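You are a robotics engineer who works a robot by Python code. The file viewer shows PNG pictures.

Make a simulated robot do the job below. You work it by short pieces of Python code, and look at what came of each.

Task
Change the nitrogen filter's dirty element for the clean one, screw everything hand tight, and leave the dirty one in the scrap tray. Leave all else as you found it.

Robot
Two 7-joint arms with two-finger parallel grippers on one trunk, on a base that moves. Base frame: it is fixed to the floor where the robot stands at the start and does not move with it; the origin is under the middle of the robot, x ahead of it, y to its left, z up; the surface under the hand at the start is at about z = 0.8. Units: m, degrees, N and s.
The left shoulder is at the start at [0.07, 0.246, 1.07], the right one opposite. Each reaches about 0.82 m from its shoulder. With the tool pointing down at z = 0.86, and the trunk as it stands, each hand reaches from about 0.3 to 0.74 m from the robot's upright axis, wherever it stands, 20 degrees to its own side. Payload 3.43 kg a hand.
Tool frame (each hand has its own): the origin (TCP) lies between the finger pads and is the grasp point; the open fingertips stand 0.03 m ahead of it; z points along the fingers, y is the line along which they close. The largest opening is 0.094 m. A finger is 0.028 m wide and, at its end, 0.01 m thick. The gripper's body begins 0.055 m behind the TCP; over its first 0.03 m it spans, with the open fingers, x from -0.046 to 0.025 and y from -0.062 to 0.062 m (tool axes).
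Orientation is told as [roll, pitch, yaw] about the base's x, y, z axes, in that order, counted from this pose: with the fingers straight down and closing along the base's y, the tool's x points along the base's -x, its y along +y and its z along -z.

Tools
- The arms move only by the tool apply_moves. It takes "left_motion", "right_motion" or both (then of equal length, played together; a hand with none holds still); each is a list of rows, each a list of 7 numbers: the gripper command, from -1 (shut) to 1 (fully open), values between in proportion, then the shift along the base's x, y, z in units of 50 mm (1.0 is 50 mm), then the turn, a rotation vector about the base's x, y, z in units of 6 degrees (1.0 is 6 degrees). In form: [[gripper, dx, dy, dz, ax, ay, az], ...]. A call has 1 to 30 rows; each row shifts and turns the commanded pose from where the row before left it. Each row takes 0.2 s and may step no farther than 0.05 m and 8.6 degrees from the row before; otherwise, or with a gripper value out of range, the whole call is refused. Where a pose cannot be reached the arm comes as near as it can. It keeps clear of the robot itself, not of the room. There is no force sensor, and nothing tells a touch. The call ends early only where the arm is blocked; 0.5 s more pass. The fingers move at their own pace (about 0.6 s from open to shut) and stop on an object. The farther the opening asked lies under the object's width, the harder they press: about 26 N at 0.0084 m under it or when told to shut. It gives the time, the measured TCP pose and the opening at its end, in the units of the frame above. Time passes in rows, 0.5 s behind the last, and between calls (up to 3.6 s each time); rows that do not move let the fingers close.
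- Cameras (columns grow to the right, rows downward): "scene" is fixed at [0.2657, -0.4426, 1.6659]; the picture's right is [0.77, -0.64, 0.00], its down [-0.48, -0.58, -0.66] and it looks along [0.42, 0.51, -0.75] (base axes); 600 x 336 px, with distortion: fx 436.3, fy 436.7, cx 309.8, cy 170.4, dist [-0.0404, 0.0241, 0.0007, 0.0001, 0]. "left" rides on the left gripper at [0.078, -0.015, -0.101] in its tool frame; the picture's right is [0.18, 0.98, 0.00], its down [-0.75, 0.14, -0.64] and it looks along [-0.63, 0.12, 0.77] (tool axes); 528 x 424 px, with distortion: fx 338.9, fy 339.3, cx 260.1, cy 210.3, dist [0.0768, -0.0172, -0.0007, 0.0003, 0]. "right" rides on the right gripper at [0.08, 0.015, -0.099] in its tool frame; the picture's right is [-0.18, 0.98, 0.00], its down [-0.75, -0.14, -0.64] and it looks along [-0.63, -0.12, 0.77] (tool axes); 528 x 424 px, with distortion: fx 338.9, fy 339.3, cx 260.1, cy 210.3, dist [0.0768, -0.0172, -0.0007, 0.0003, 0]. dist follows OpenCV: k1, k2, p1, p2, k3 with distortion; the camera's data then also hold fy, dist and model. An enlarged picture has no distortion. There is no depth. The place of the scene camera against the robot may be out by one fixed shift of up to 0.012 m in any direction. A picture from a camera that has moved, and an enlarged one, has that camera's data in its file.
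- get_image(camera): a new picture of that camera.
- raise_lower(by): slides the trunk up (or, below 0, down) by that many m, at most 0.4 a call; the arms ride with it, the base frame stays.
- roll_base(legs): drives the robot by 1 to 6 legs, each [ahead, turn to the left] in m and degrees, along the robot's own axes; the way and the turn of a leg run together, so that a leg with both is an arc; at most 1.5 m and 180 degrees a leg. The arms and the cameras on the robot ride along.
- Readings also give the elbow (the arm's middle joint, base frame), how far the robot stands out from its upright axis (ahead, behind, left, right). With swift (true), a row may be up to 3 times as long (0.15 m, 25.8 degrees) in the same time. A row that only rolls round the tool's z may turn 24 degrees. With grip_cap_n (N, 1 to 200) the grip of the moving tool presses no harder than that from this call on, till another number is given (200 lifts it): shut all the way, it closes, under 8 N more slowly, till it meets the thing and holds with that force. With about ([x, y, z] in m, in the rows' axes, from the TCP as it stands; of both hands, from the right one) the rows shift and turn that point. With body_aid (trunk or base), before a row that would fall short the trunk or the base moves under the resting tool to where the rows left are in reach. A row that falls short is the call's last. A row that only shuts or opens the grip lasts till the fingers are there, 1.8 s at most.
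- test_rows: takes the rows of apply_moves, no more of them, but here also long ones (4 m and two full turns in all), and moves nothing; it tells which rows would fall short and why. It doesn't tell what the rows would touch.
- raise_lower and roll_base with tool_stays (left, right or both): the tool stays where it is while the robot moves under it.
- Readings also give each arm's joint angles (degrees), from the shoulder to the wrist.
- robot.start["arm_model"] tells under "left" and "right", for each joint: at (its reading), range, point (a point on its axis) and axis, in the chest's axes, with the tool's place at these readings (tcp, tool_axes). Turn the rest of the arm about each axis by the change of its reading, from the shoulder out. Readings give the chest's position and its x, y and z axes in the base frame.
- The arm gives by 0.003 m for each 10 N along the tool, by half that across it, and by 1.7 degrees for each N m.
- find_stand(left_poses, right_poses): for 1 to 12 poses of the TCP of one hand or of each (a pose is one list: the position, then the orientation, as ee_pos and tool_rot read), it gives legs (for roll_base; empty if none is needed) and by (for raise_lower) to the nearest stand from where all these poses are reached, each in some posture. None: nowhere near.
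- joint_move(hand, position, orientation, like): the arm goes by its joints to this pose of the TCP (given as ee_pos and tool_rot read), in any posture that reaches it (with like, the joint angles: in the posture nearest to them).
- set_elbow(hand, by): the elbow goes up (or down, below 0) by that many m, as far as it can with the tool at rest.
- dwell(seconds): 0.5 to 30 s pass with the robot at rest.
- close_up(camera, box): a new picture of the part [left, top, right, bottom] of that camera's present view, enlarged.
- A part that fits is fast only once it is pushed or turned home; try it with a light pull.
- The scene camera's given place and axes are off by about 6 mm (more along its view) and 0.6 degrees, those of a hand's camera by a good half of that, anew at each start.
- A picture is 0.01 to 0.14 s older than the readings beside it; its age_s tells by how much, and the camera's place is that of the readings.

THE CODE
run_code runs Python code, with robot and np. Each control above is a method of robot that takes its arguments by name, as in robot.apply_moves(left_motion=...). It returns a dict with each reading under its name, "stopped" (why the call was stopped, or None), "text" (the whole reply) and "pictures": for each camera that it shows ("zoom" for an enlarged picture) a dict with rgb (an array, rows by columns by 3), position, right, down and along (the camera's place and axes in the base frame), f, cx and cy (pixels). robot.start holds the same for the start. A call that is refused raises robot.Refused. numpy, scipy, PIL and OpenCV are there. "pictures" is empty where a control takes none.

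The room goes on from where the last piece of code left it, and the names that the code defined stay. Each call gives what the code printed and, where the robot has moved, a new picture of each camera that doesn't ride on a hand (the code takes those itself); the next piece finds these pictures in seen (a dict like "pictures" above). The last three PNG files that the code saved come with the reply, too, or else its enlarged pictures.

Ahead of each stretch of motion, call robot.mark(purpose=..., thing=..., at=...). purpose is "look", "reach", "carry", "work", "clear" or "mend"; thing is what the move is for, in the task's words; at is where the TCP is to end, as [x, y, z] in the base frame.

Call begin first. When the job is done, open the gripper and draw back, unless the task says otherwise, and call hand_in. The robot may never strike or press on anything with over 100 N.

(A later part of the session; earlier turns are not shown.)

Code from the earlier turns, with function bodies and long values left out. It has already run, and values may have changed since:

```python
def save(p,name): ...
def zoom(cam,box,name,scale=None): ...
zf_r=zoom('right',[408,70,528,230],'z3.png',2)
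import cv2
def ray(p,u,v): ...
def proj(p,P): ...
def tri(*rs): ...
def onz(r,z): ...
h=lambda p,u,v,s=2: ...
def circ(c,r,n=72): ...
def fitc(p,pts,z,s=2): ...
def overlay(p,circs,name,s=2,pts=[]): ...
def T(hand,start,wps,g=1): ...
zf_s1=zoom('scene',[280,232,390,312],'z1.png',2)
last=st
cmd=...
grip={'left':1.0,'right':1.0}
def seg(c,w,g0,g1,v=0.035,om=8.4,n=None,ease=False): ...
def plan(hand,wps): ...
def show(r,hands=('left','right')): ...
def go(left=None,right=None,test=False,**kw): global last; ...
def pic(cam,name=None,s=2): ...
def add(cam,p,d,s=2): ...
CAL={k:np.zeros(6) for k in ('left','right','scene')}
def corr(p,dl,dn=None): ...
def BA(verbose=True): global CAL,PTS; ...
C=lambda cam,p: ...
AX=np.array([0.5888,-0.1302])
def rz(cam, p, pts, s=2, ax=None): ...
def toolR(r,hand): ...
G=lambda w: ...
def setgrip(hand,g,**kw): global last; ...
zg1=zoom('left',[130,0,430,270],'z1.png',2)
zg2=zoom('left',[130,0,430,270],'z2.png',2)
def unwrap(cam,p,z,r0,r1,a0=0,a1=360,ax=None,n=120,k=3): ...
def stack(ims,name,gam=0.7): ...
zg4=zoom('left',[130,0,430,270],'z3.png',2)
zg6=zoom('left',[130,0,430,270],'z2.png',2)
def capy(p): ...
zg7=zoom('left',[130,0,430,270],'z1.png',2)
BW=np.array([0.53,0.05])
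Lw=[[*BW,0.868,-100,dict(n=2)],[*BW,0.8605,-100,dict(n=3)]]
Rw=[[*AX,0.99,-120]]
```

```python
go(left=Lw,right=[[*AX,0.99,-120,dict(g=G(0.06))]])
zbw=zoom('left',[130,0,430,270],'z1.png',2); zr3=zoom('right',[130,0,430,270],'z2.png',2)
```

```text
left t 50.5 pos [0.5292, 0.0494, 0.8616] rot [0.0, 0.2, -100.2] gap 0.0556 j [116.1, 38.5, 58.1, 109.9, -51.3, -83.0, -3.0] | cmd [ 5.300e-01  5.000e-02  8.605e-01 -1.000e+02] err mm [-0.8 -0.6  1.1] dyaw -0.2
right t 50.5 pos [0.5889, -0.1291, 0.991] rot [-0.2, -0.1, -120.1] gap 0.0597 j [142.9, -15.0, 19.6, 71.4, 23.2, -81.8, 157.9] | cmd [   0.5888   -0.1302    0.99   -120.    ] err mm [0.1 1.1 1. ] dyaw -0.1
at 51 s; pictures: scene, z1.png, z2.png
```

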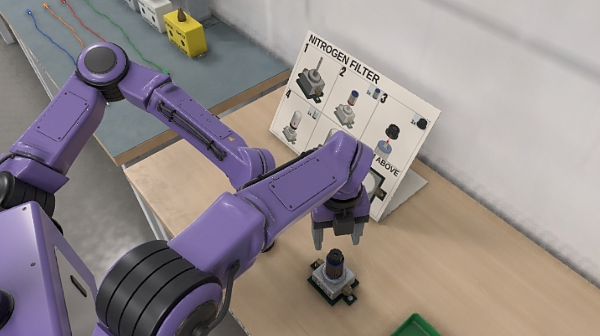

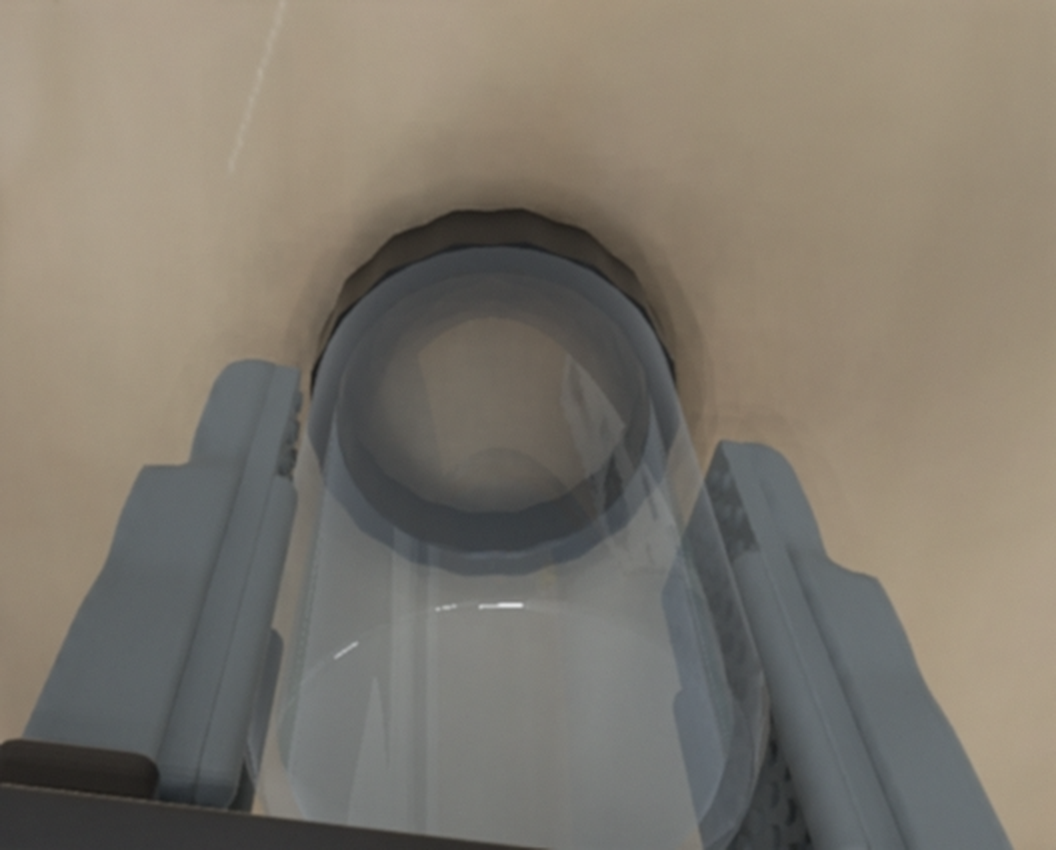

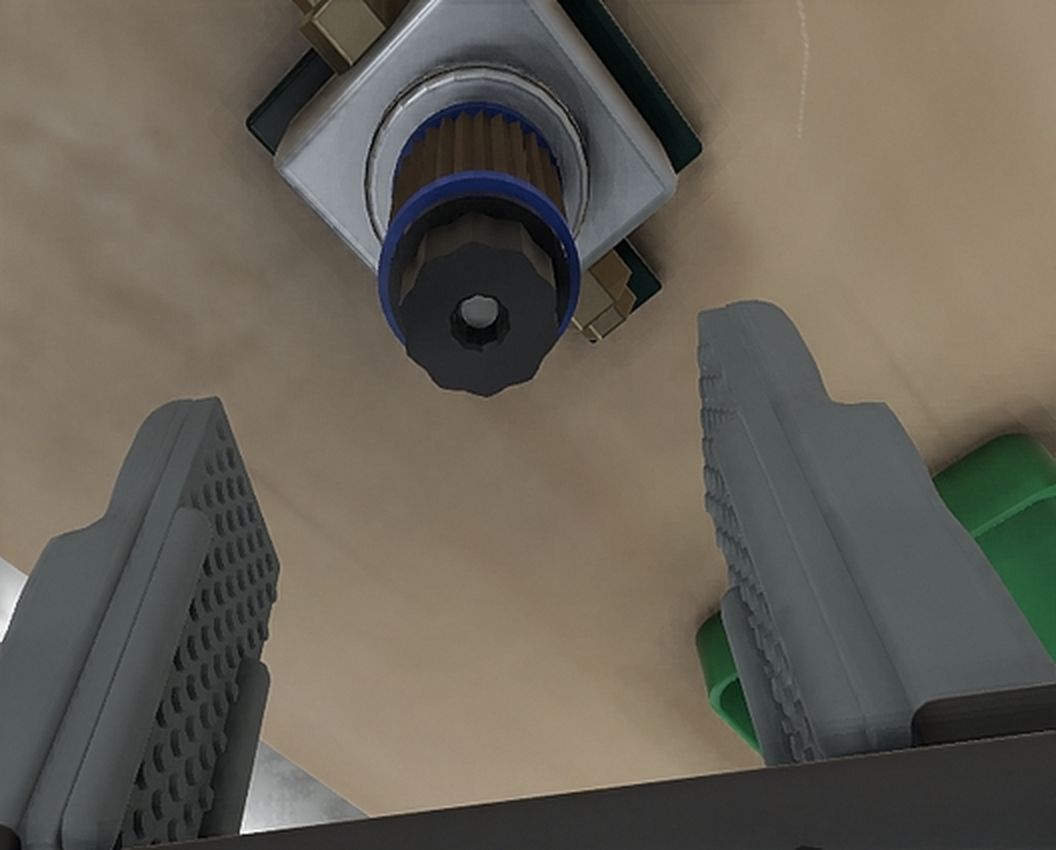

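```python
add('right',zr3,dict(pMP=(249,122),pPM=(700,146),tD=(660,284),rod=(479,311),s3b=(800,137)))
add('right',zf_r,dict(pMM=(668,180)))
add('scene',zf_s1,dict(tD=(783,548)))
add('left',zg1,dict(pPP=(203,334),pMM=(785,273),tC=(776,62),s1a=(29,128)))
add('left',zg2,dict(pPP=(222,133),pPM=(682,30),tD=(819,173),tB=(161,301)))
add('left',zg4,dict(pPM=(292,37),pMM=(752,115),s3b=(67,123) ) if False else dict(pPM=(292,37),pMM=(752,115)))
add('left',zg6,dict(pMP=(196,230),pPM=(756,370),tA=(240,16),s1b=(836,172),s2b=(880,195),s3a=(911,153),s3b=(871,372),s4b=(1001,219)))
add('left',zg7,dict(pMM=(226,124),pMP=(680,25),tA=(813,169),tC=(164,295)))
BA()
zs5=zoom('scene',[295,235,375,305],'z1.png',2)
print('nut top r',rz('right',zr3,[(398,306),(408,352),(438,386),(487,397),(533,377),(559,333),(556,287),(525,252),(477,242),(425,262)]))
print('cap top edge',rz('right',zr3,[(388,262),(420,205),(480,181),(540,205),(572,262),(573,310),(397,335)]))
print('flange',rz('right',zr3,[(389,280),(415,225),(480,195),(540,220),(569,280)]))
Rt=toolR(last,'right'); Pt=np.array(last['right_ee_pos'])
q=C('right',zr3)
for u,v in [(218,397),(280,568),(699,313),(706,490)]:
    o,d=h(q,u,v); o=Rt.T@(o-Pt); d=Rt.T@d; yy=np.sign(u-500)*0.0597/2
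    print((o+d*(yy-o[1])/d[1]).round(4))
```

```text
left [-3.9 -1.4 -2.7] [-0.17 -0.08  0.35]
right [-0.5  5.7  4.5] [-0.3   0.05  0.1 ]
scene [-3.   0.4  4.7] [ 0.45  0.07 -0.12]
bM [ 0.5904 -0.183   0.803 ] [0.5 0.4 3.1]
bP [ 0.5881 -0.0776  0.8032] [0.3 0.4 2.9]
clean [0.6392 0.1599 0.8472] [1.3 1.2 3.5]
pMM [ 0.5507 -0.1704  0.8014] [0.3 0.3 2.7]
pMP [ 0.5487 -0.0919  0.8005] [0.3 0.3 2.7]
pPM [ 0.6293 -0.1682  0.8025] [0.3 0.3 2.7]
pPP [ 0.6273 -0.0898  0.8013] [0.3 0.3 2.7]
rod [ 0.589  -0.1302  0.9089] [0.3 0.3 2.6]
s1a [ 0.6702 -0.1007  0.7964] [0.4 0.4 2.7]
s1b [ 0.6552 -0.1421  0.7966] [0.4 0.5 2.9]
s2b [ 0.6611 -0.1501  0.7963] [0.4 0.5 2.9]
s3a [ 0.668  -0.1462  0.7957] [0.4 0.5 2.9]
s3b [ 0.6496 -0.1846  0.7955] [0.4 0.6 2.9]
s4a [ 0.6975 -0.1315  0.7963] [0.6 0.6 3.2]
s4b [ 0.6795 -0.1655  0.7966] [0.5 0.6 2.9]
tA [ 0.5761 -0.0686  0.7977] [0.3 0.3 2.7]
tB [ 0.5994 -0.068   0.7986] [0.3 0.3 2.7]
tC [ 0.5789 -0.1922  0.7989] [0.3 0.4 2.7]
tD [ 0.6021 -0.1916  0.7995] [0.4 0.5 2.9]
('left', {'rod': 0.7, 'tA': 1.3, 'tB': 0.6, 'pPP': 1.2, 'tC': 0.7, 'bP': 2.0, 's1a': 0.2, 's1b': 0.4, 's2b': 0.3, 's3a': 0.6, 's4b': 1.0})
('left', {'rod': 1.1, 'tA': 0.3, 'tB': 1.0, 'pPP': 1.0, 'tC': 0.2, 'bP': 0.6, 's1a': 0.7, 's1b': 1.2, 's2b': 0.4, 's3a': 0.1, 's4b': 0.7})
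('left', {'rod': 0.2, 'tA': 1.3, 'pMP': 1.3, 'pPP': 0.5, 'pPM': 0.5, 'bP': 1.8, 's1a': 0.4, 's1b': 1.0, 's2b': 0.7, 's3a': 1.5, 's3b': 0.3, 's4a': 0.0, 's4b': 0.6})
('left', {'rod': 0.1, 'tC': 0.8, 'tB': 1.3, 'pPP': 0.5, 'pMM': 0.9, 'bM': 0.0, 's1a': 0.2})
('scene', {'rod': 0.3, 'tA': 1.5, 'pMP': 0.8, 'pMM': 0.6, 'pPM': 0.9, 'tC': 0.4, 'bM': 0.1, 's1a': 0.4, 's1b': 0.5, 's2b': 0.3, 's3a': 0.3, 's3b': 0.8, 's4a': 0.0, 's4b': 0.4})
('left', {'clean': 0.2})
('left', {'clean': 0.2})
('scene', {'clean': 0.8})
('right', {'pMP': 0.3, 'pPM': 1.0, 'tD': 0.2, 'rod': 0.2, 's3b': 1.5})
('right', {'pMM': 0.3})
('scene', {'tD': 0.2})
('left', {'pPP': 1.1, 'pMM': 0.1, 'tC': 0.6, 's1a': 0.4})
('left', {'pPP': 2.1, 'pPM': 0.8, 'tD': 0.1, 'tB': 0.7})
('left', {'pPM': 0.5, 'pMM': 0.6})
('left', {'pMP': 1.1, 'pPM': 1.7, 'tA': 0.6, 's1b': 0.1, 's2b': 0.5, 's3a': 1.0, 's3b': 0.8, 's4b': 0.4})
('left', {'pMM': 0.4, 'pMP': 0.3, 'tA': 0.5, 'tC': 0.5})
[array([-0.1,  0. , -0.6]), array([0.4, 0.2, 0.7]), array([-0. ,  0. ,  0.2]), array([ 0.2,  0.3, -0.2]), array([-0.,  0., -0.]), array([ 0.1,  0. , -0.1]), array([ 0.3, -0.1,  0.1]), array([-0.1, -0.2,  0.3]), array([-0. , -0. , -0.3]), array([-0.5,  0.1,  0.1]), array([ 0.1,  0.3, -0.5]), array([-0.4, -0.6,  0.3])]
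nut top r (array([0.0136, 0.9138]), np.float64(0.0004))
cap top edge (array([0.0173, 0.898 ]), np.float64(0.0008))
flange (array([0.0159, 0.8997]), np.float64(0.0003))
[ 0.0168 -0.0298  0.0267]
[-0.0097 -0.0298  0.0266]
[0.0168 0.0298 0.0264]
[-0.0093  0.0298  0.0285]
at 51 s; pictures: z1.png
```

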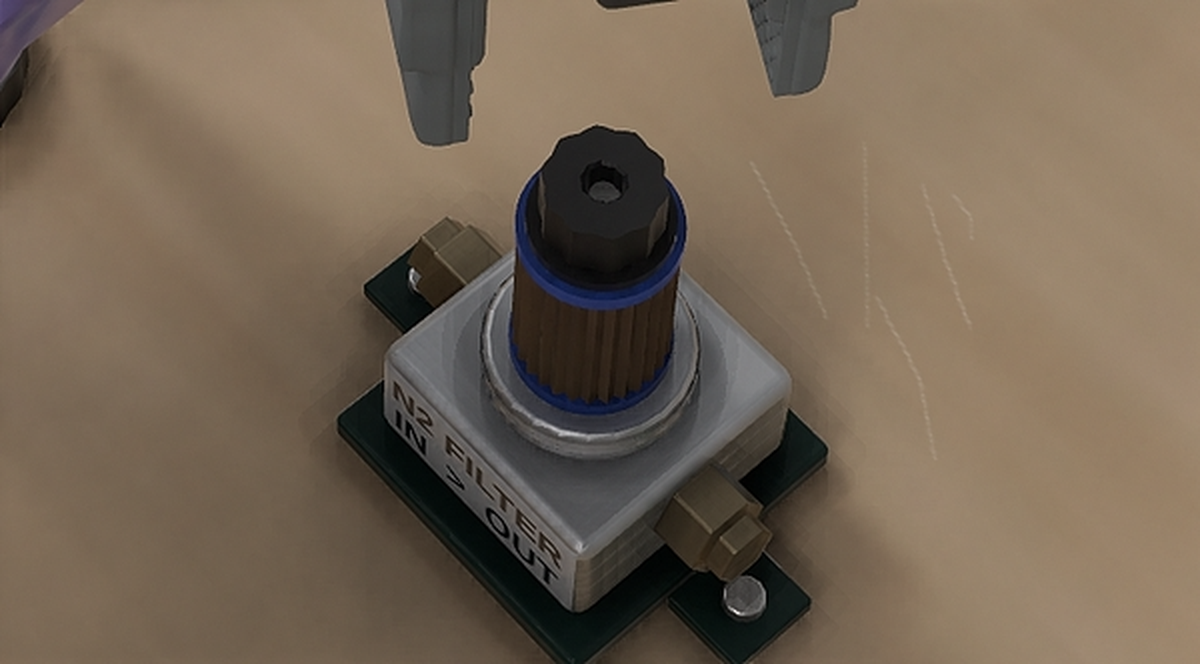

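```python
def lobes(cam,p,pts,z,ax=None,s=2):
    ax=AX if ax is None else ax
    q=C(cam,p); P=np.array([onz(h(q,u,v,s),z)[:2]-ax for u,v in pts]); a=np.degrees(np.arctan2(P[:,1],P[:,0]))
    return (a%36).round(1), round(np.degrees(np.angle(np.exp(1j*np.radians(a*10)).mean()))/10%36,1)
print(lobes('right',zr3,[(398,306),(408,352),(438,386),(487,397),(533,377),(559,333),(556,287),(525,252),(477,242),(425,262)],0.9138))
print(lobes('scene',zs5,[(540,172),(560,138),(598,125),(640,134),(665,162)],0.9138))
def testlong(hand,wps):
    c=cmd[hand].copy();rows=[]
    for w in wps:
        d=np.array(w,float)-c;c=np.array(w,float);rows.append([grip[hand],*(d[:3]/.05),0,0,d[3]/6])
    print(robot.test_rows(**{hand+'_motion':rows})['text'])
testlong('right',[[*AX,.931,y] for y in (-120,-125,-130,-60,30,120,180,200,210,220,230,240)])
```

```text
(array([19.6, 18.8, 17.6, 19.4, 20.9, 23.4, 21. , 17.3, 15.4, 18.4]), np.float64(19.2))
(array([24.9, 20.2, 17.4, 14.1, 14.4]), np.float64(18.0))
every row is in reach
at 51 s; pictures: scene
```

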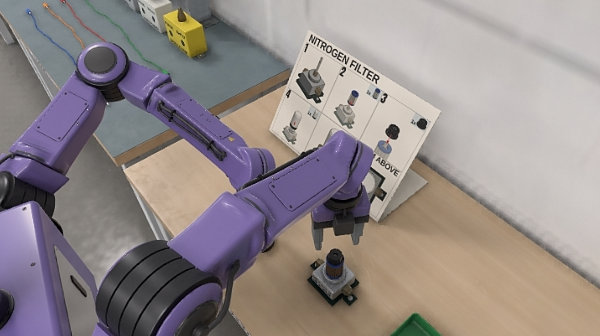

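```python
AX=np.array([0.5890,-0.1302]); CE=np.array([0.6392,0.1599])
robot.mark(purpose='clear',thing='filter bowl',at=[*BW,0.94])
go(left=[[*BW,0.8615,-100,dict(n=1,g=G(0.074))],[*BW,0.8615,-100,dict(n=1)],[*BW,0.935,-100,dict(n=3)]])
robot.mark(purpose='reach',thing='element nut and clean element',at=[*AX,0.932])
go(left=[[0.55,0.07,0.95,-92,dict(n=1)],[*CE,0.915,-45,dict(n=6,g=G(0.062))]],right=[[*AX,0.955,-125,dict(n=3,g=G(0.045))],[*AX,0.935,-125,dict(n=3)]])
ze_l2=zoom('left',[130,0,430,270],'z1.png',2); zr4=zoom('right',[160,60,400,270],'z2.png',2); zs6=zoom('scene',[295,235,375,305],'z3.png',2)
```

```text
left t 52.1 pos [0.5296, 0.0495, 0.9362] rot [-0.1, 0.1, -100.2] gap 0.0736 j [123.9, 39.4, 60.8, 109.5, -40.3, -91.3, -2.2] | cmd [ 5.30e-01  5.00e-02  9.35e-01 -1.00e+02] err mm [-0.4 -0.5  1.2] dyaw -0.2
left t 54.4 pos [0.6402, 0.1605, 0.9148] rot [0.2, 0.0, -44.9] gap 0.0616 j [125.1, 43.1, 47.3, 90.7, -38.6, -88.4, 25.8] | cmd [  0.6392   0.1599   0.915  -45.    ] err mm [ 1.   0.6 -0.2] dyaw 0.1
right t 54.4 pos [0.5895, -0.129, 0.9348] rot [-0.3, 0.0, -125.1] gap 0.0455 j [138.7, -16.6, 18.1, 74.2, 20.4, -72.8, 159.4] | cmd [   0.589    -0.1302    0.935  -125.    ] err mm [ 0.5  1.2 -0.2] dyaw -0.1
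at 54 s; pictures: scene, z1.png, z2.png, z3.png
```

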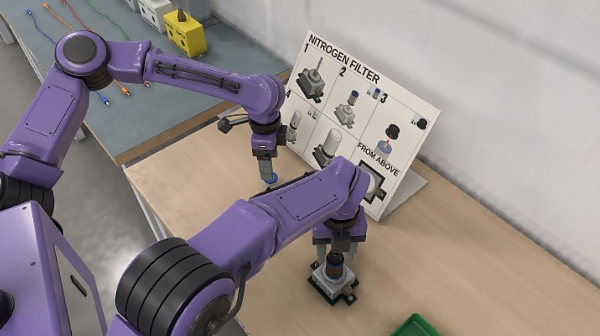

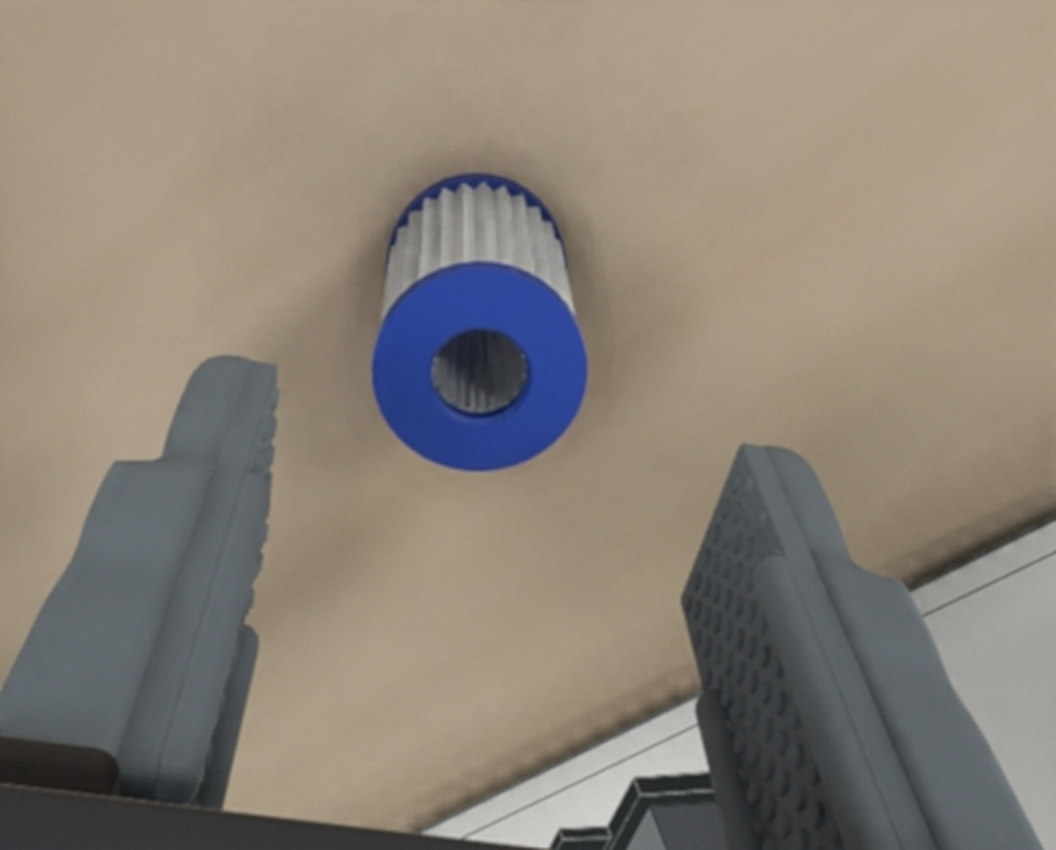

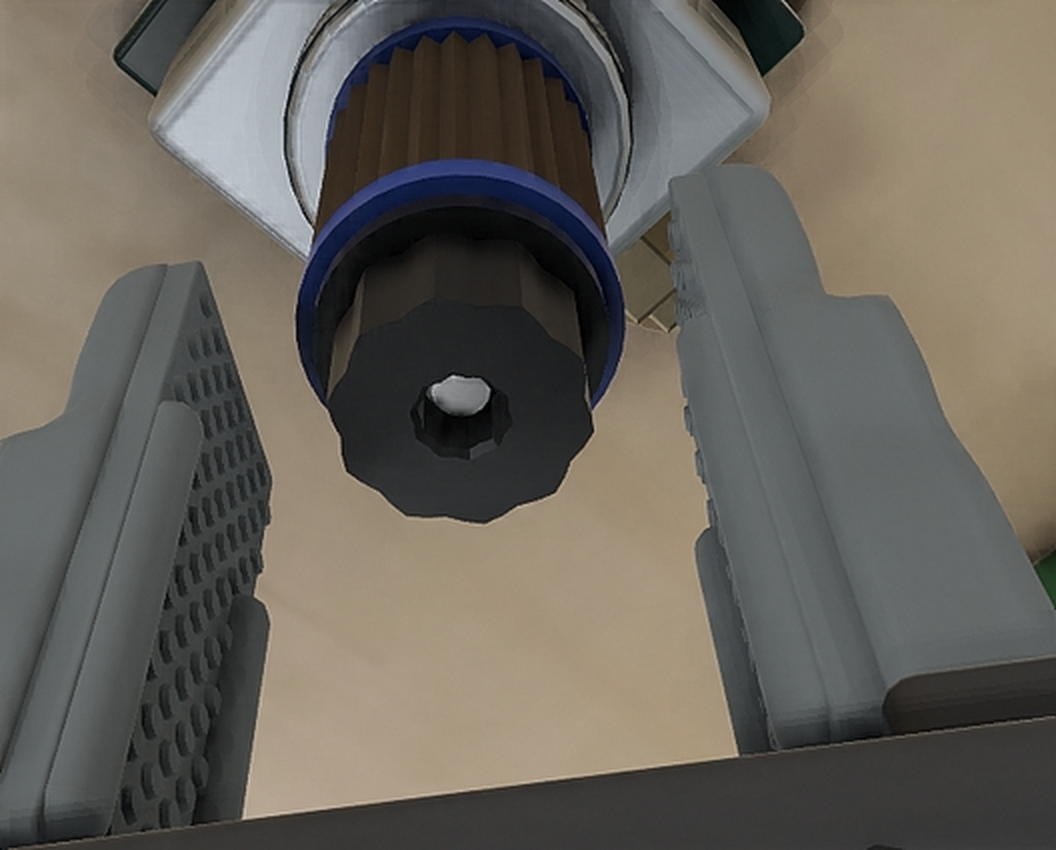

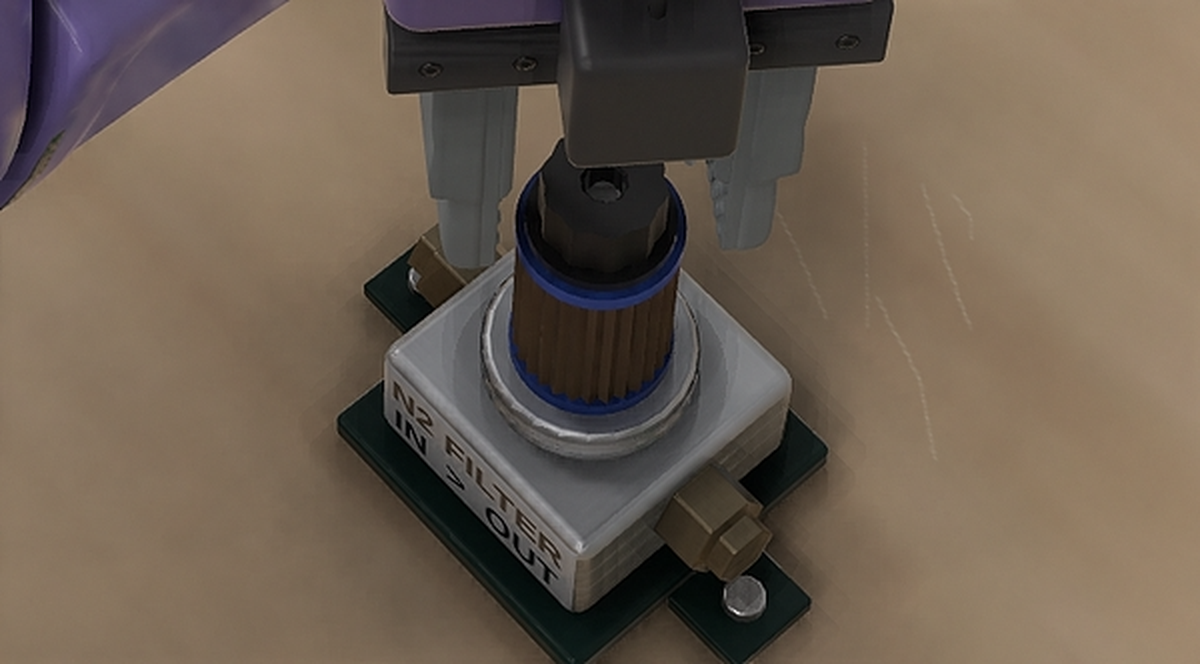

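```python
add('right',zr4,dict(pMP=(115,57),pPM=(803,33),rod=(459,395),nut=(461,414)))
add('right',zr3,dict(nut=(481,320))); add('scene',zs5,dict(nut=(603,181),rod=(604,191)))
add('left',ze_l2,dict(clean=(480,373)))
BA(False); print({k:PTS[k].round(4) for k in ('rod','nut','clean','s1a','s3b')}, CAL)
nt=[(327,403),(345,470),(405,517),(484,523),(558,492),(594,430),(581,359),(525,309),(436,300),(363,335)]
print(rz('right',zr4,nt), lobes('right',zr4,nt,0.9138))
print('flange base of knurl',rz('right',zr4,[(367,268),(432,236),(520,243),(574,290)]))
print('clean',fitc(C('left',ze_l2),[(373,372),(402,295),(480,263),(558,295),(587,372),(556,442),(480,471),(403,442)],PTS['clean'][2]))
Rt=toolR(last,'right'); Pt=np.array(last['right_ee_pos'])
q=C('right',zr4)
for u,v in [(201,262),(272,482),(670,180)]:
    o,d=h(q,u,v); o=Rt.T@(o-Pt); d=Rt.T@d; yy=np.sign(u-500)*0.0455/2
    print((o+d*(yy-o[1])/d[1]).round(4))
print('nut in tool',Rt.T@(PTS['nut']-Pt))
qs=C('scene',zs6)
for sy in (-1,1):
  for sx in (-1,1): print(sx,sy,(proj(qs,Pt+Rt@np.array([sx*0.014,sy*0.02275,0.03]))*2).round())
```

```text
{'rod': array([ 0.5889, -0.1302,  0.9093]), 'nut': array([ 0.5891, -0.1303,  0.9131]), 'clean': array([0.6385, 0.1597, 0.8479]), 's1a': array([ 0.6701, -0.1006,  0.7969]), 's3b': array([ 0.6496, -0.1844,  0.7962])} {'left': array([-0.00395972, -0.00107262, -0.00297767, -0.00294095, -0.00074605,
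        0.00475987]), 'right': array([-0.00082879,  0.00556117,  0.00554317, -0.00477009,  0.00250058,
        0.00116991]), 'scene': array([-0.00190184,  0.00059135,  0.00455702,  0.0081671 , -0.00014481,
       -0.00309274])}
(array([0.0135, 0.9148]), np.float64(0.0003)) (array([21.2, 20.7, 20.7, 19.7, 19.6, 18.2, 17.8, 16.2, 18.2, 18.4]), np.float64(19.1))
flange base of knurl (array([0.0142, 0.9027]), np.float64(0.0003))
clean (array([0.638 , 0.1595]), np.float64(0.0181), array([-0.0005,  0.0001,  0.0003, -0.    , -0.0004,  0.0002,  0.0002,
        0.0001]))
[ 0.0153 -0.0228  0.0301]
[-0.0117 -0.0228  0.0298]
[0.0224 0.0228 0.0142]
nut in tool [-0.00127485  0.00055654  0.0217063 ]
-1 -1 [[498. 263.]]
1 -1 [[485. 145.]]
-1 1 [[716. 248.]]
1 1 [[698. 131.]]
at 54 s; pictures: none, as the robot has not moved
```

```python
CE=np.array([0.6383,0.1596])
AR=AX+np.array([-0.0003,-0.0008])
robot.mark(purpose='reach',thing='element nut',at=[*AX,0.932])
go(right=[[*AR,0.9322,-125,dict(n=1)]])
setgrip('right',-1)
zn0=zoom('right',[160,60,400,270],'z1.png',2)
robot.mark(purpose='work',thing='element nut',at=[*AX,0.934])
go(right=[[*AR,0.9325,-71,dict(om=9)]])
zn1=zoom('right',[160,60,400,270],'z2.png',2)
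```

```text
right t 55.1 pos [0.59, -0.1298, 0.9323] rot [-0.3, 0.0, -125.1] gap 0.0455 j [138.4, -16.6, 18.0, 74.4, 20.2, -72.4, 159.2] | cmd [   0.5887   -0.131     0.9322 -125.    ] err mm [1.3 1.2 0.1] dyaw -0.1
right t 55.9 pos [0.5888, -0.1291, 0.9326] rot [-0.2, 0.0, -125.1] gap 0.026 j [138.6, -16.8, 18.0, 74.5, 20.2, -72.3, 159.3] | cmd [   0.5887   -0.131     0.9322 -125.    ] err mm [0.1 1.9 0.4] dyaw -0.1
right t 57.7 pos [0.5886, -0.1285, 0.9336] rot [0.1, -0.2, -70.9] gap 0.026 j [135.1, -8.6, 27.9, 74.8, 4.8, -73.3, 114.5] | cmd [  0.5887  -0.131    0.9325 -71.    ] err mm [-0.1  2.5  1.1] dyaw 0.1
at 58 s; pictures: scene, z1.png, z2.png
```

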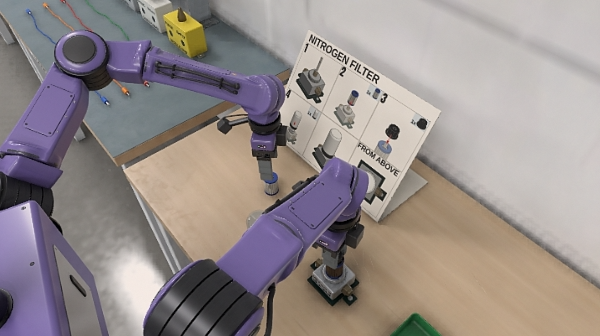

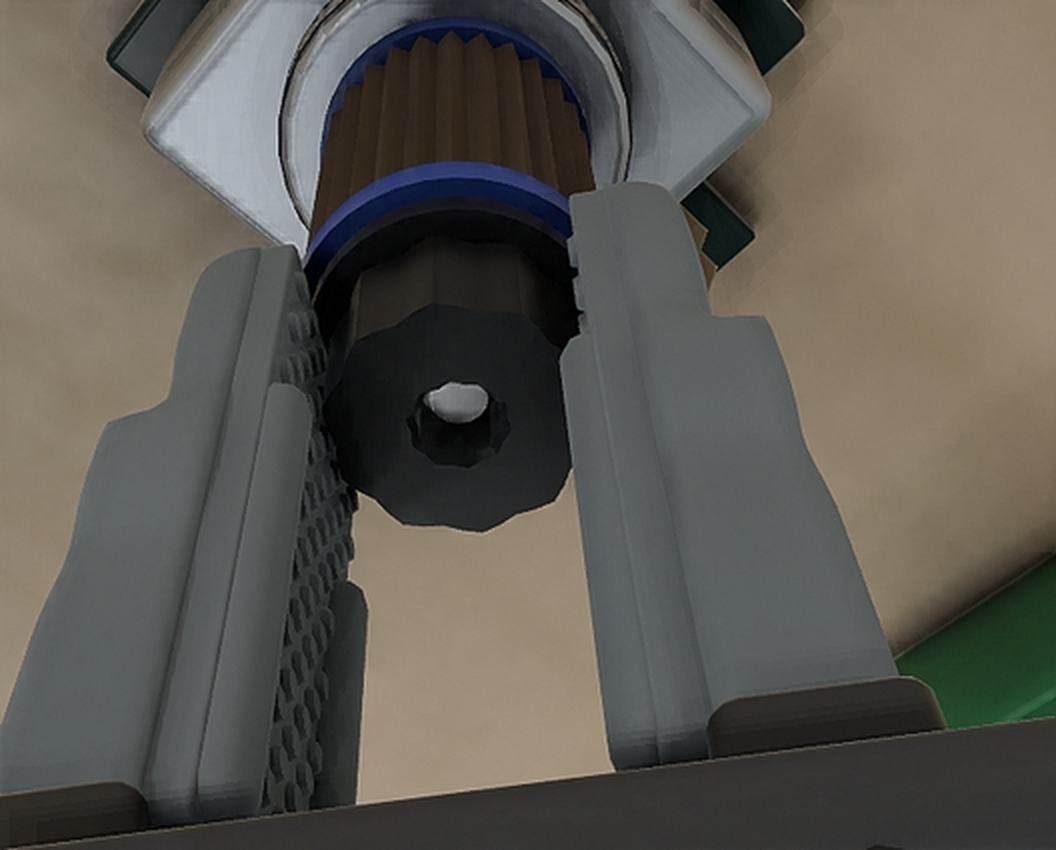

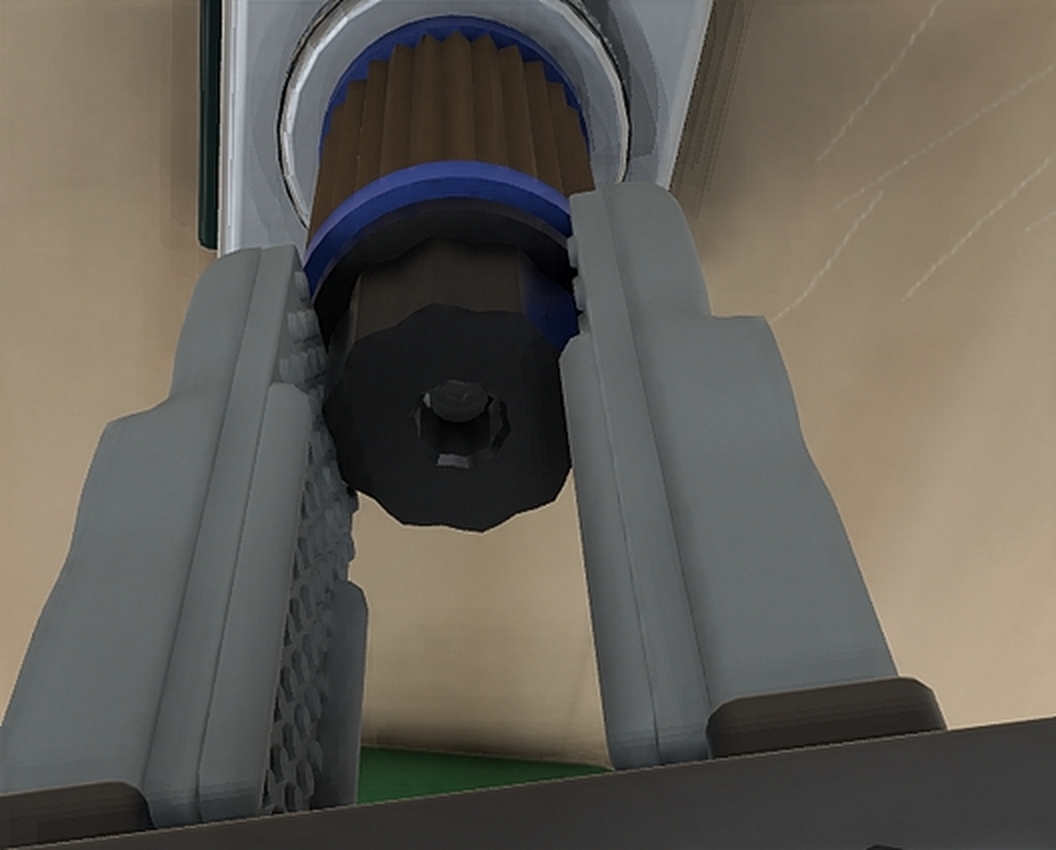

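```python
AR=np.array([0.5888,-0.1297])
def capr(p):
    a=np.asarray(p['rgb']).astype(float); b=(a[...,2]-a[...,0])[:,222:234].mean(1); b=cv2.GaussianBlur(b[:,None],(1,3),0.7)[:,0]
    i0=45; s=b[i0:105]; k=int(np.argmax(s)); lo=s[max(k-10,0)]; th=(s[k]+lo)/2
    j=k
    while s[j]>th: j-=1
    return round(float(2*(i0+j+(th-s[j])/(s[j+1]-s[j]))),1)
NB=[160,60,400,270]
print(capr(zr4),capr(zn0),capr(zn1))
testlong('right',[[*AR,.933,y] for y in (0,60,120,180,200,220,235)])
go(right=[[*AR,0.9345,90,dict(om=23.5)]]); zn2=zoom('right',NB,'z1.png',2); print(capr(zn2))
go(right=[[*AR,0.9352,235,dict(om=21)]]); zn3=zoom('right',NB,'z2.png',2); print(capr(zn3))
```

```text
158.0 160.4 159.8
every row is in reach
right t 59.6 pos [0.5879, -0.1319, 0.9339] rot [0.1, 0.4, 90.0] gap 0.0259 j [115.9, 11.1, 61.7, 74.7, -31.5, -92.2, -19.3] | cmd [ 0.5888 -0.1297  0.9345 90.    ] err mm [-0.9 -2.2 -0.6] dyaw 0.0
157.0
right t 61.6 pos [0.5902, -0.1301, 0.9345] rot [0.1, 0.3, -125.2] gap 0.0259 j [95.3, 16.1, 91.5, 74.8, -47.7, -115.2, -147.8] | cmd [ 5.888e-01 -1.297e-01  9.352e-01  2.350e+02] err mm [ 1.4 -0.4 -0.7] dyaw -0.2
154.8
at 62 s; pictures: scene, z1.png, z2.png
```

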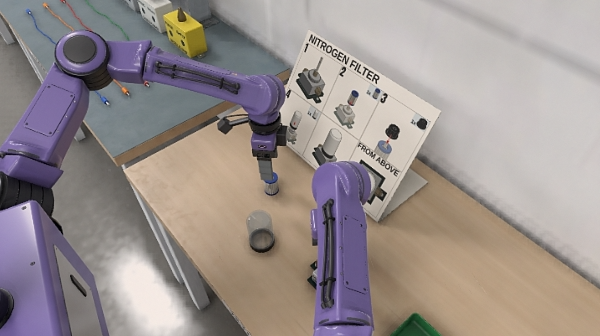

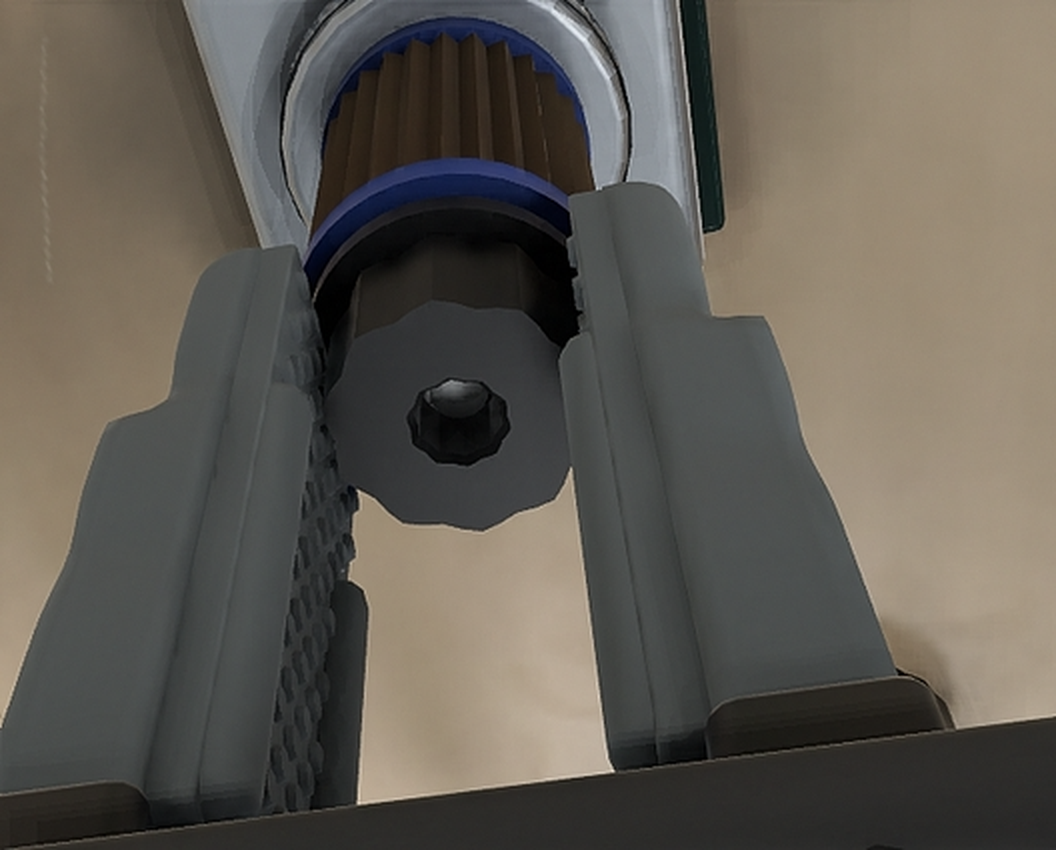

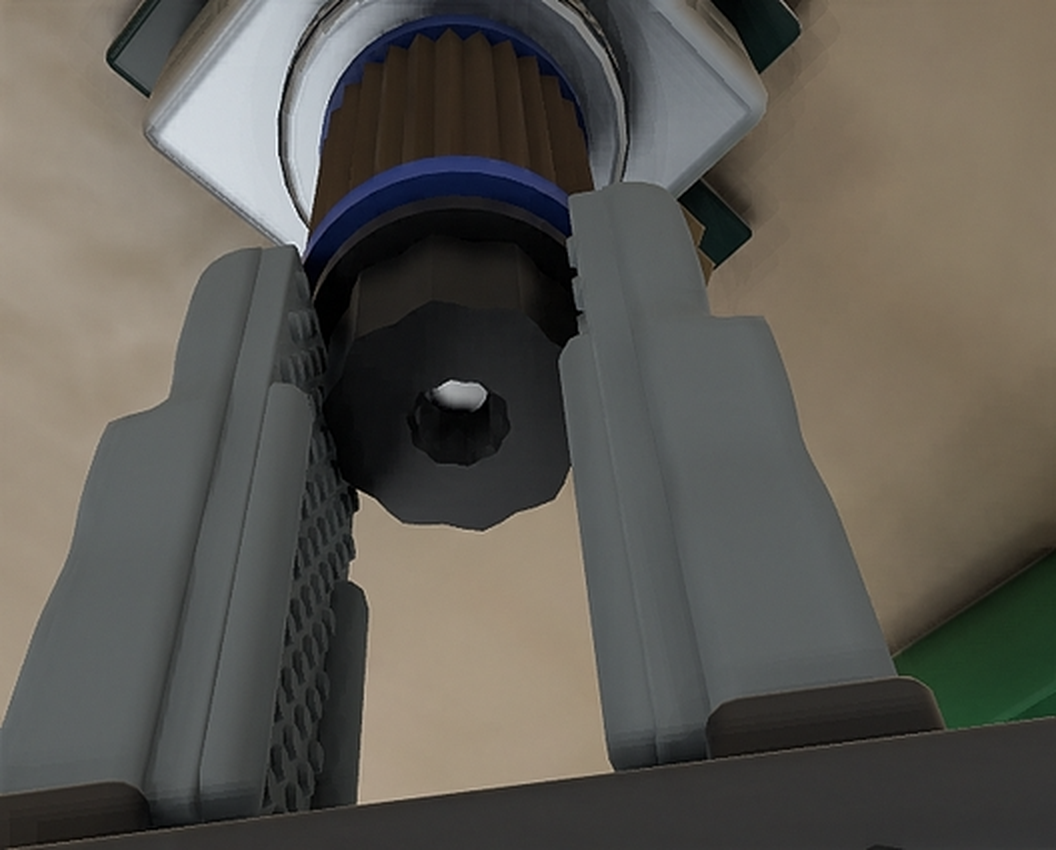

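```python
def nut_stroke(zb,steps):
    go(right=[[*AR,zb,235,dict(n=1,g=G(0.040))],[*AR,zb,235,dict(n=1)],[*AR,zb,-125,dict(om=24-1e-6,n=15)]])
    setgrip('right',-1)
    p=zoom('right',NB,'z1.png',2); y0=capr(p); print(y0)
    for yaw in steps:
        go(right=[[*AR,zb+0.002+0.0012*(yaw+125)/360,yaw,dict(om=23.9)]])
        p=zoom('right',NB,'z2.png',2); y=capr(p); ex=y0-5.2*(yaw+125)/360; print(y,round(ex,1))
        if y<ex-3.5: return True
    return False
robot.mark(purpose='work',thing='element nut',at=[*AX,0.936])
free=nut_stroke(0.9335,(-6,113,235)); print(free)
```

```text
right t 65.5 pos [0.5896, -0.1275, 0.9341] rot [0.2, -0.1, -125.2] gap 0.0398 j [138.7, -16.9, 18.2, 74.6, 19.8, -72.1, 159.7] | cmd [   0.5888   -0.1297    0.9335 -125.    ] err mm [0.8 2.2 0.6] dyaw -0.2
right t 66.0 pos [0.591, -0.1277, 0.9342] rot [0.3, -0.1, -125.3] gap 0.0302 j [138.7, -16.9, 18.2, 74.5, 19.8, -72.1, 159.8] | cmd [   0.5888   -0.1297    0.9335 -125.    ] err mm [2.2 2.  0.7] dyaw -0.3
171.7
right t 67.6 pos [0.5854, -0.13, 0.9347] rot [-0.2, 0.3, -5.9] gap 0.0258 j [128.3, 1.6, 42.0, 75.1, -13.2, -79.4, 62.4] | cmd [ 0.5888 -0.1297  0.9359 -6.    ] err mm [-3.4 -0.3 -1.2] dyaw 0.1
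170.1 170.0
right t 69.1 pos [0.5902, -0.1339, 0.9359] rot [0.0, 0.5, 113.1] gap 0.0258 j [112.9, 12.7, 66.6, 74.6, -34.8, -96.0, -39.3] | cmd [  0.5888  -0.1297   0.9363 113.    ] err mm [ 1.4 -4.2 -0.4] dyaw 0.1
167.2 168.3
right t 70.9 pos [0.5912, -0.1276, 0.9357] rot [0.1, 0.0, -125.3] gap 0.0258 j [95.1, 15.7, 91.8, 74.5, -47.8, -115.6, -147.6] | cmd [ 5.888e-01 -1.297e-01  9.367e-01  2.350e+02] err mm [ 2.4  2.1 -1. ] dyaw -0.3
164.7 166.5
False
at 71 s; pictures: scene, z1.png, z2.png
```

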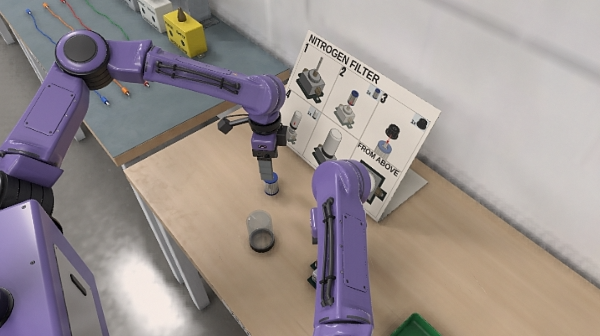

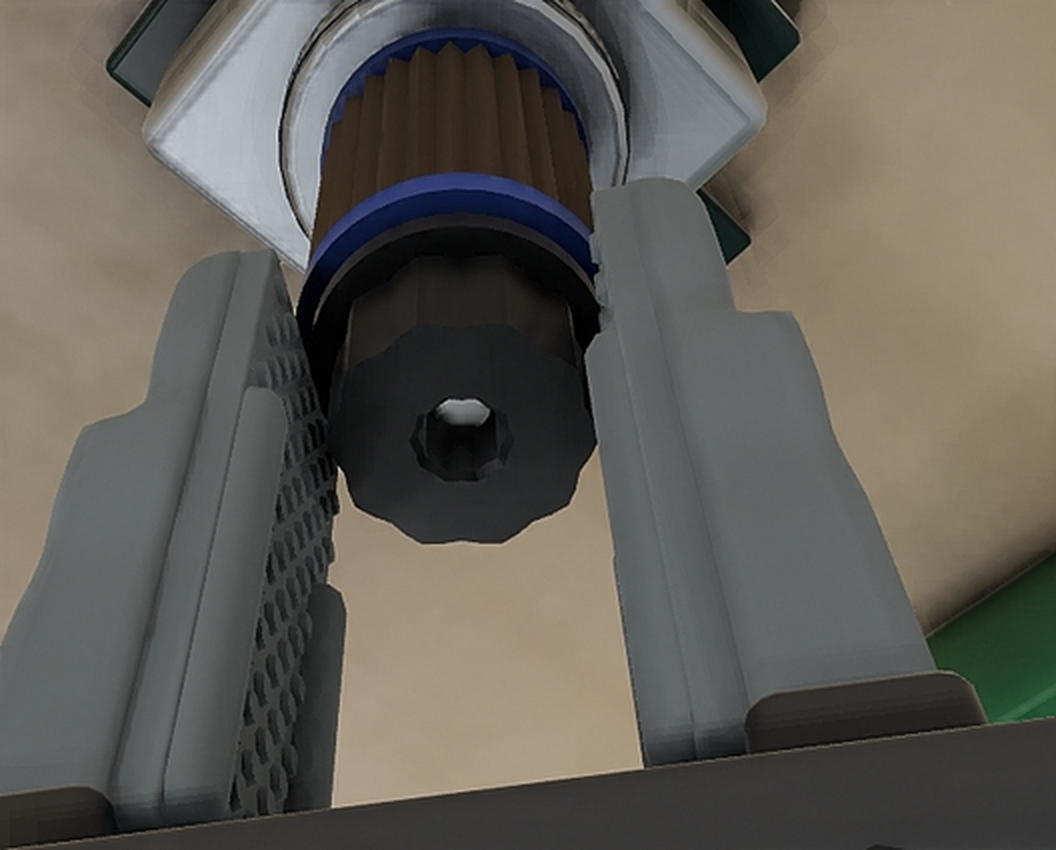

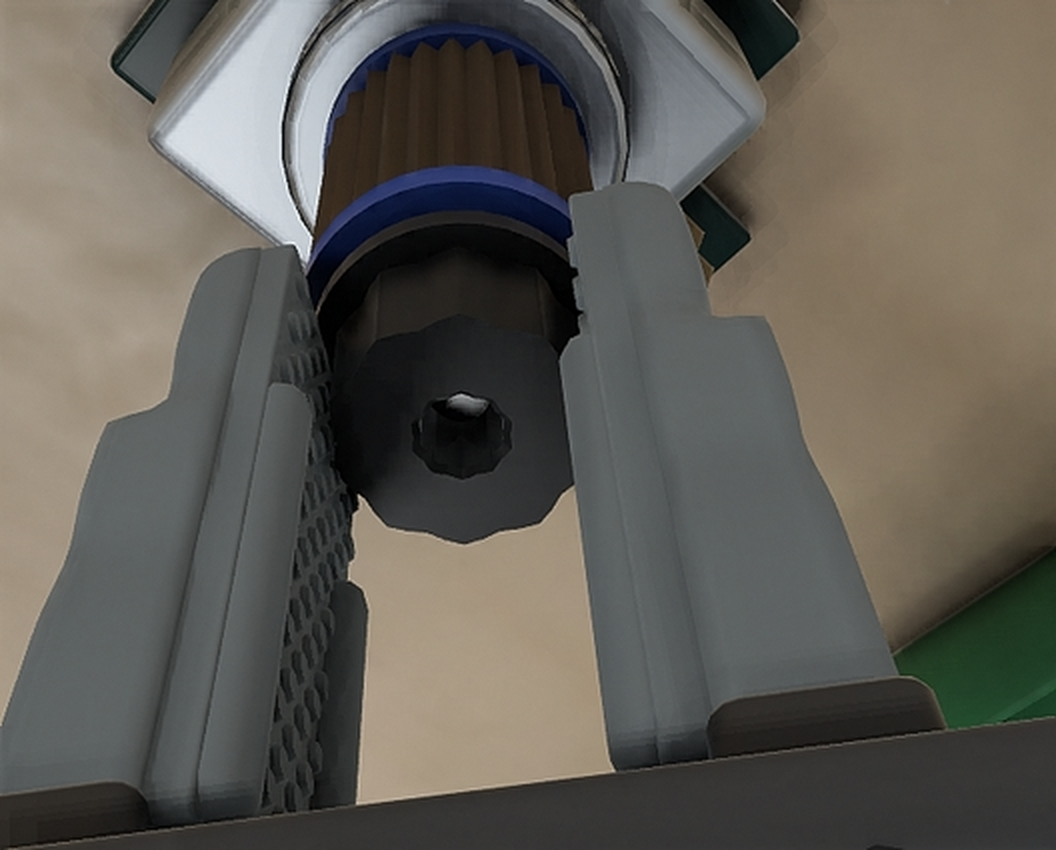

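```python
AR=np.array([0.5890,-0.1303])
def shut(hand,w,**kw):
    r=setgrip(hand,-1,**kw)
    if r[hand+'_finger_gap']>w: r=setgrip(hand,-1)
    return r
def nut_stroke(zb,steps,off=(-0.0010,-0.0020)):
    A2=AR+np.array(off)
    go(right=[[*AR,zb,235,dict(n=1,g=G(0.040))],[*AR,zb,235,dict(n=2)],[*A2,zb,-125,dict(n=16)]])
    shut('right',0.0268)
    p=zoom('right',NB,'z1.png',2); y0=capr(p); print(y0)
    for yaw in steps:
        go(right=[[*AR,zb+0.0022+0.0013*(yaw+125)/360,yaw,dict(om=23.9)]])
        p=zoom('right',NB,'z2.png',2); y=capr(p); ex=y0-5.6*(yaw+125)/360; print(y,round(ex,1))
        if y<ex-3.5: return True
    return False
robot.mark(purpose='work',thing='element nut',at=[*AX,0.938])
free=nut_stroke(0.9348,(-6,113,235)); print(free)
```

```text
right t 75.3 pos [0.5891, -0.1295, 0.9357] rot [-0.2, -0.1, -125.3] gap 0.0398 j [139.0, -16.2, 18.5, 74.9, 19.6, -72.6, 159.9] | cmd [   0.588    -0.1323    0.9348 -125.    ] err mm [1.1 2.8 0.9] dyaw -0.3
right t 75.8 pos [0.5894, -0.1299, 0.9357] rot [-0.1, -0.1, -125.3] gap 0.0257 j [138.9, -16.2, 18.5, 74.8, 19.5, -72.6, 160.0] | cmd [   0.588    -0.1323    0.9348 -125.    ] err mm [1.4 2.4 0.9] dyaw -0.3
134.6
right t 77.4 pos [0.5894, -0.1298, 0.9362] rot [-0.2, 0.1, -6.2] gap 0.0257 j [128.3, 1.7, 42.3, 74.6, -13.3, -80.1, 62.7] | cmd [ 0.589  -0.1303  0.9374 -6.    ] err mm [ 0.4  0.5 -1.2] dyaw -0.2
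133.2 132.7
right t 79.0 pos [0.5892, -0.1298, 0.937] rot [0.2, 0.3, 112.7] gap 0.0257 j [112.0, 13.0, 68.1, 74.8, -35.5, -97.0, -37.9] | cmd [  0.589   -0.1303   0.9379 113.    ] err mm [ 0.2  0.5 -0.9] dyaw -0.3
131.4 130.9
right t 80.7 pos [0.5893, -0.1298, 0.9374] rot [0.2, -0.4, -125.3] gap 0.0257 j [94.7, 15.8, 92.4, 74.7, -47.6, -117.0, -146.6] | cmd [ 5.890e-01 -1.303e-01  9.383e-01  2.350e+02] err mm [ 0.3  0.5 -0.9] dyaw -0.3
128.9 129.0
False
at 81 s; pictures: scene, z1.png, z2.png
```

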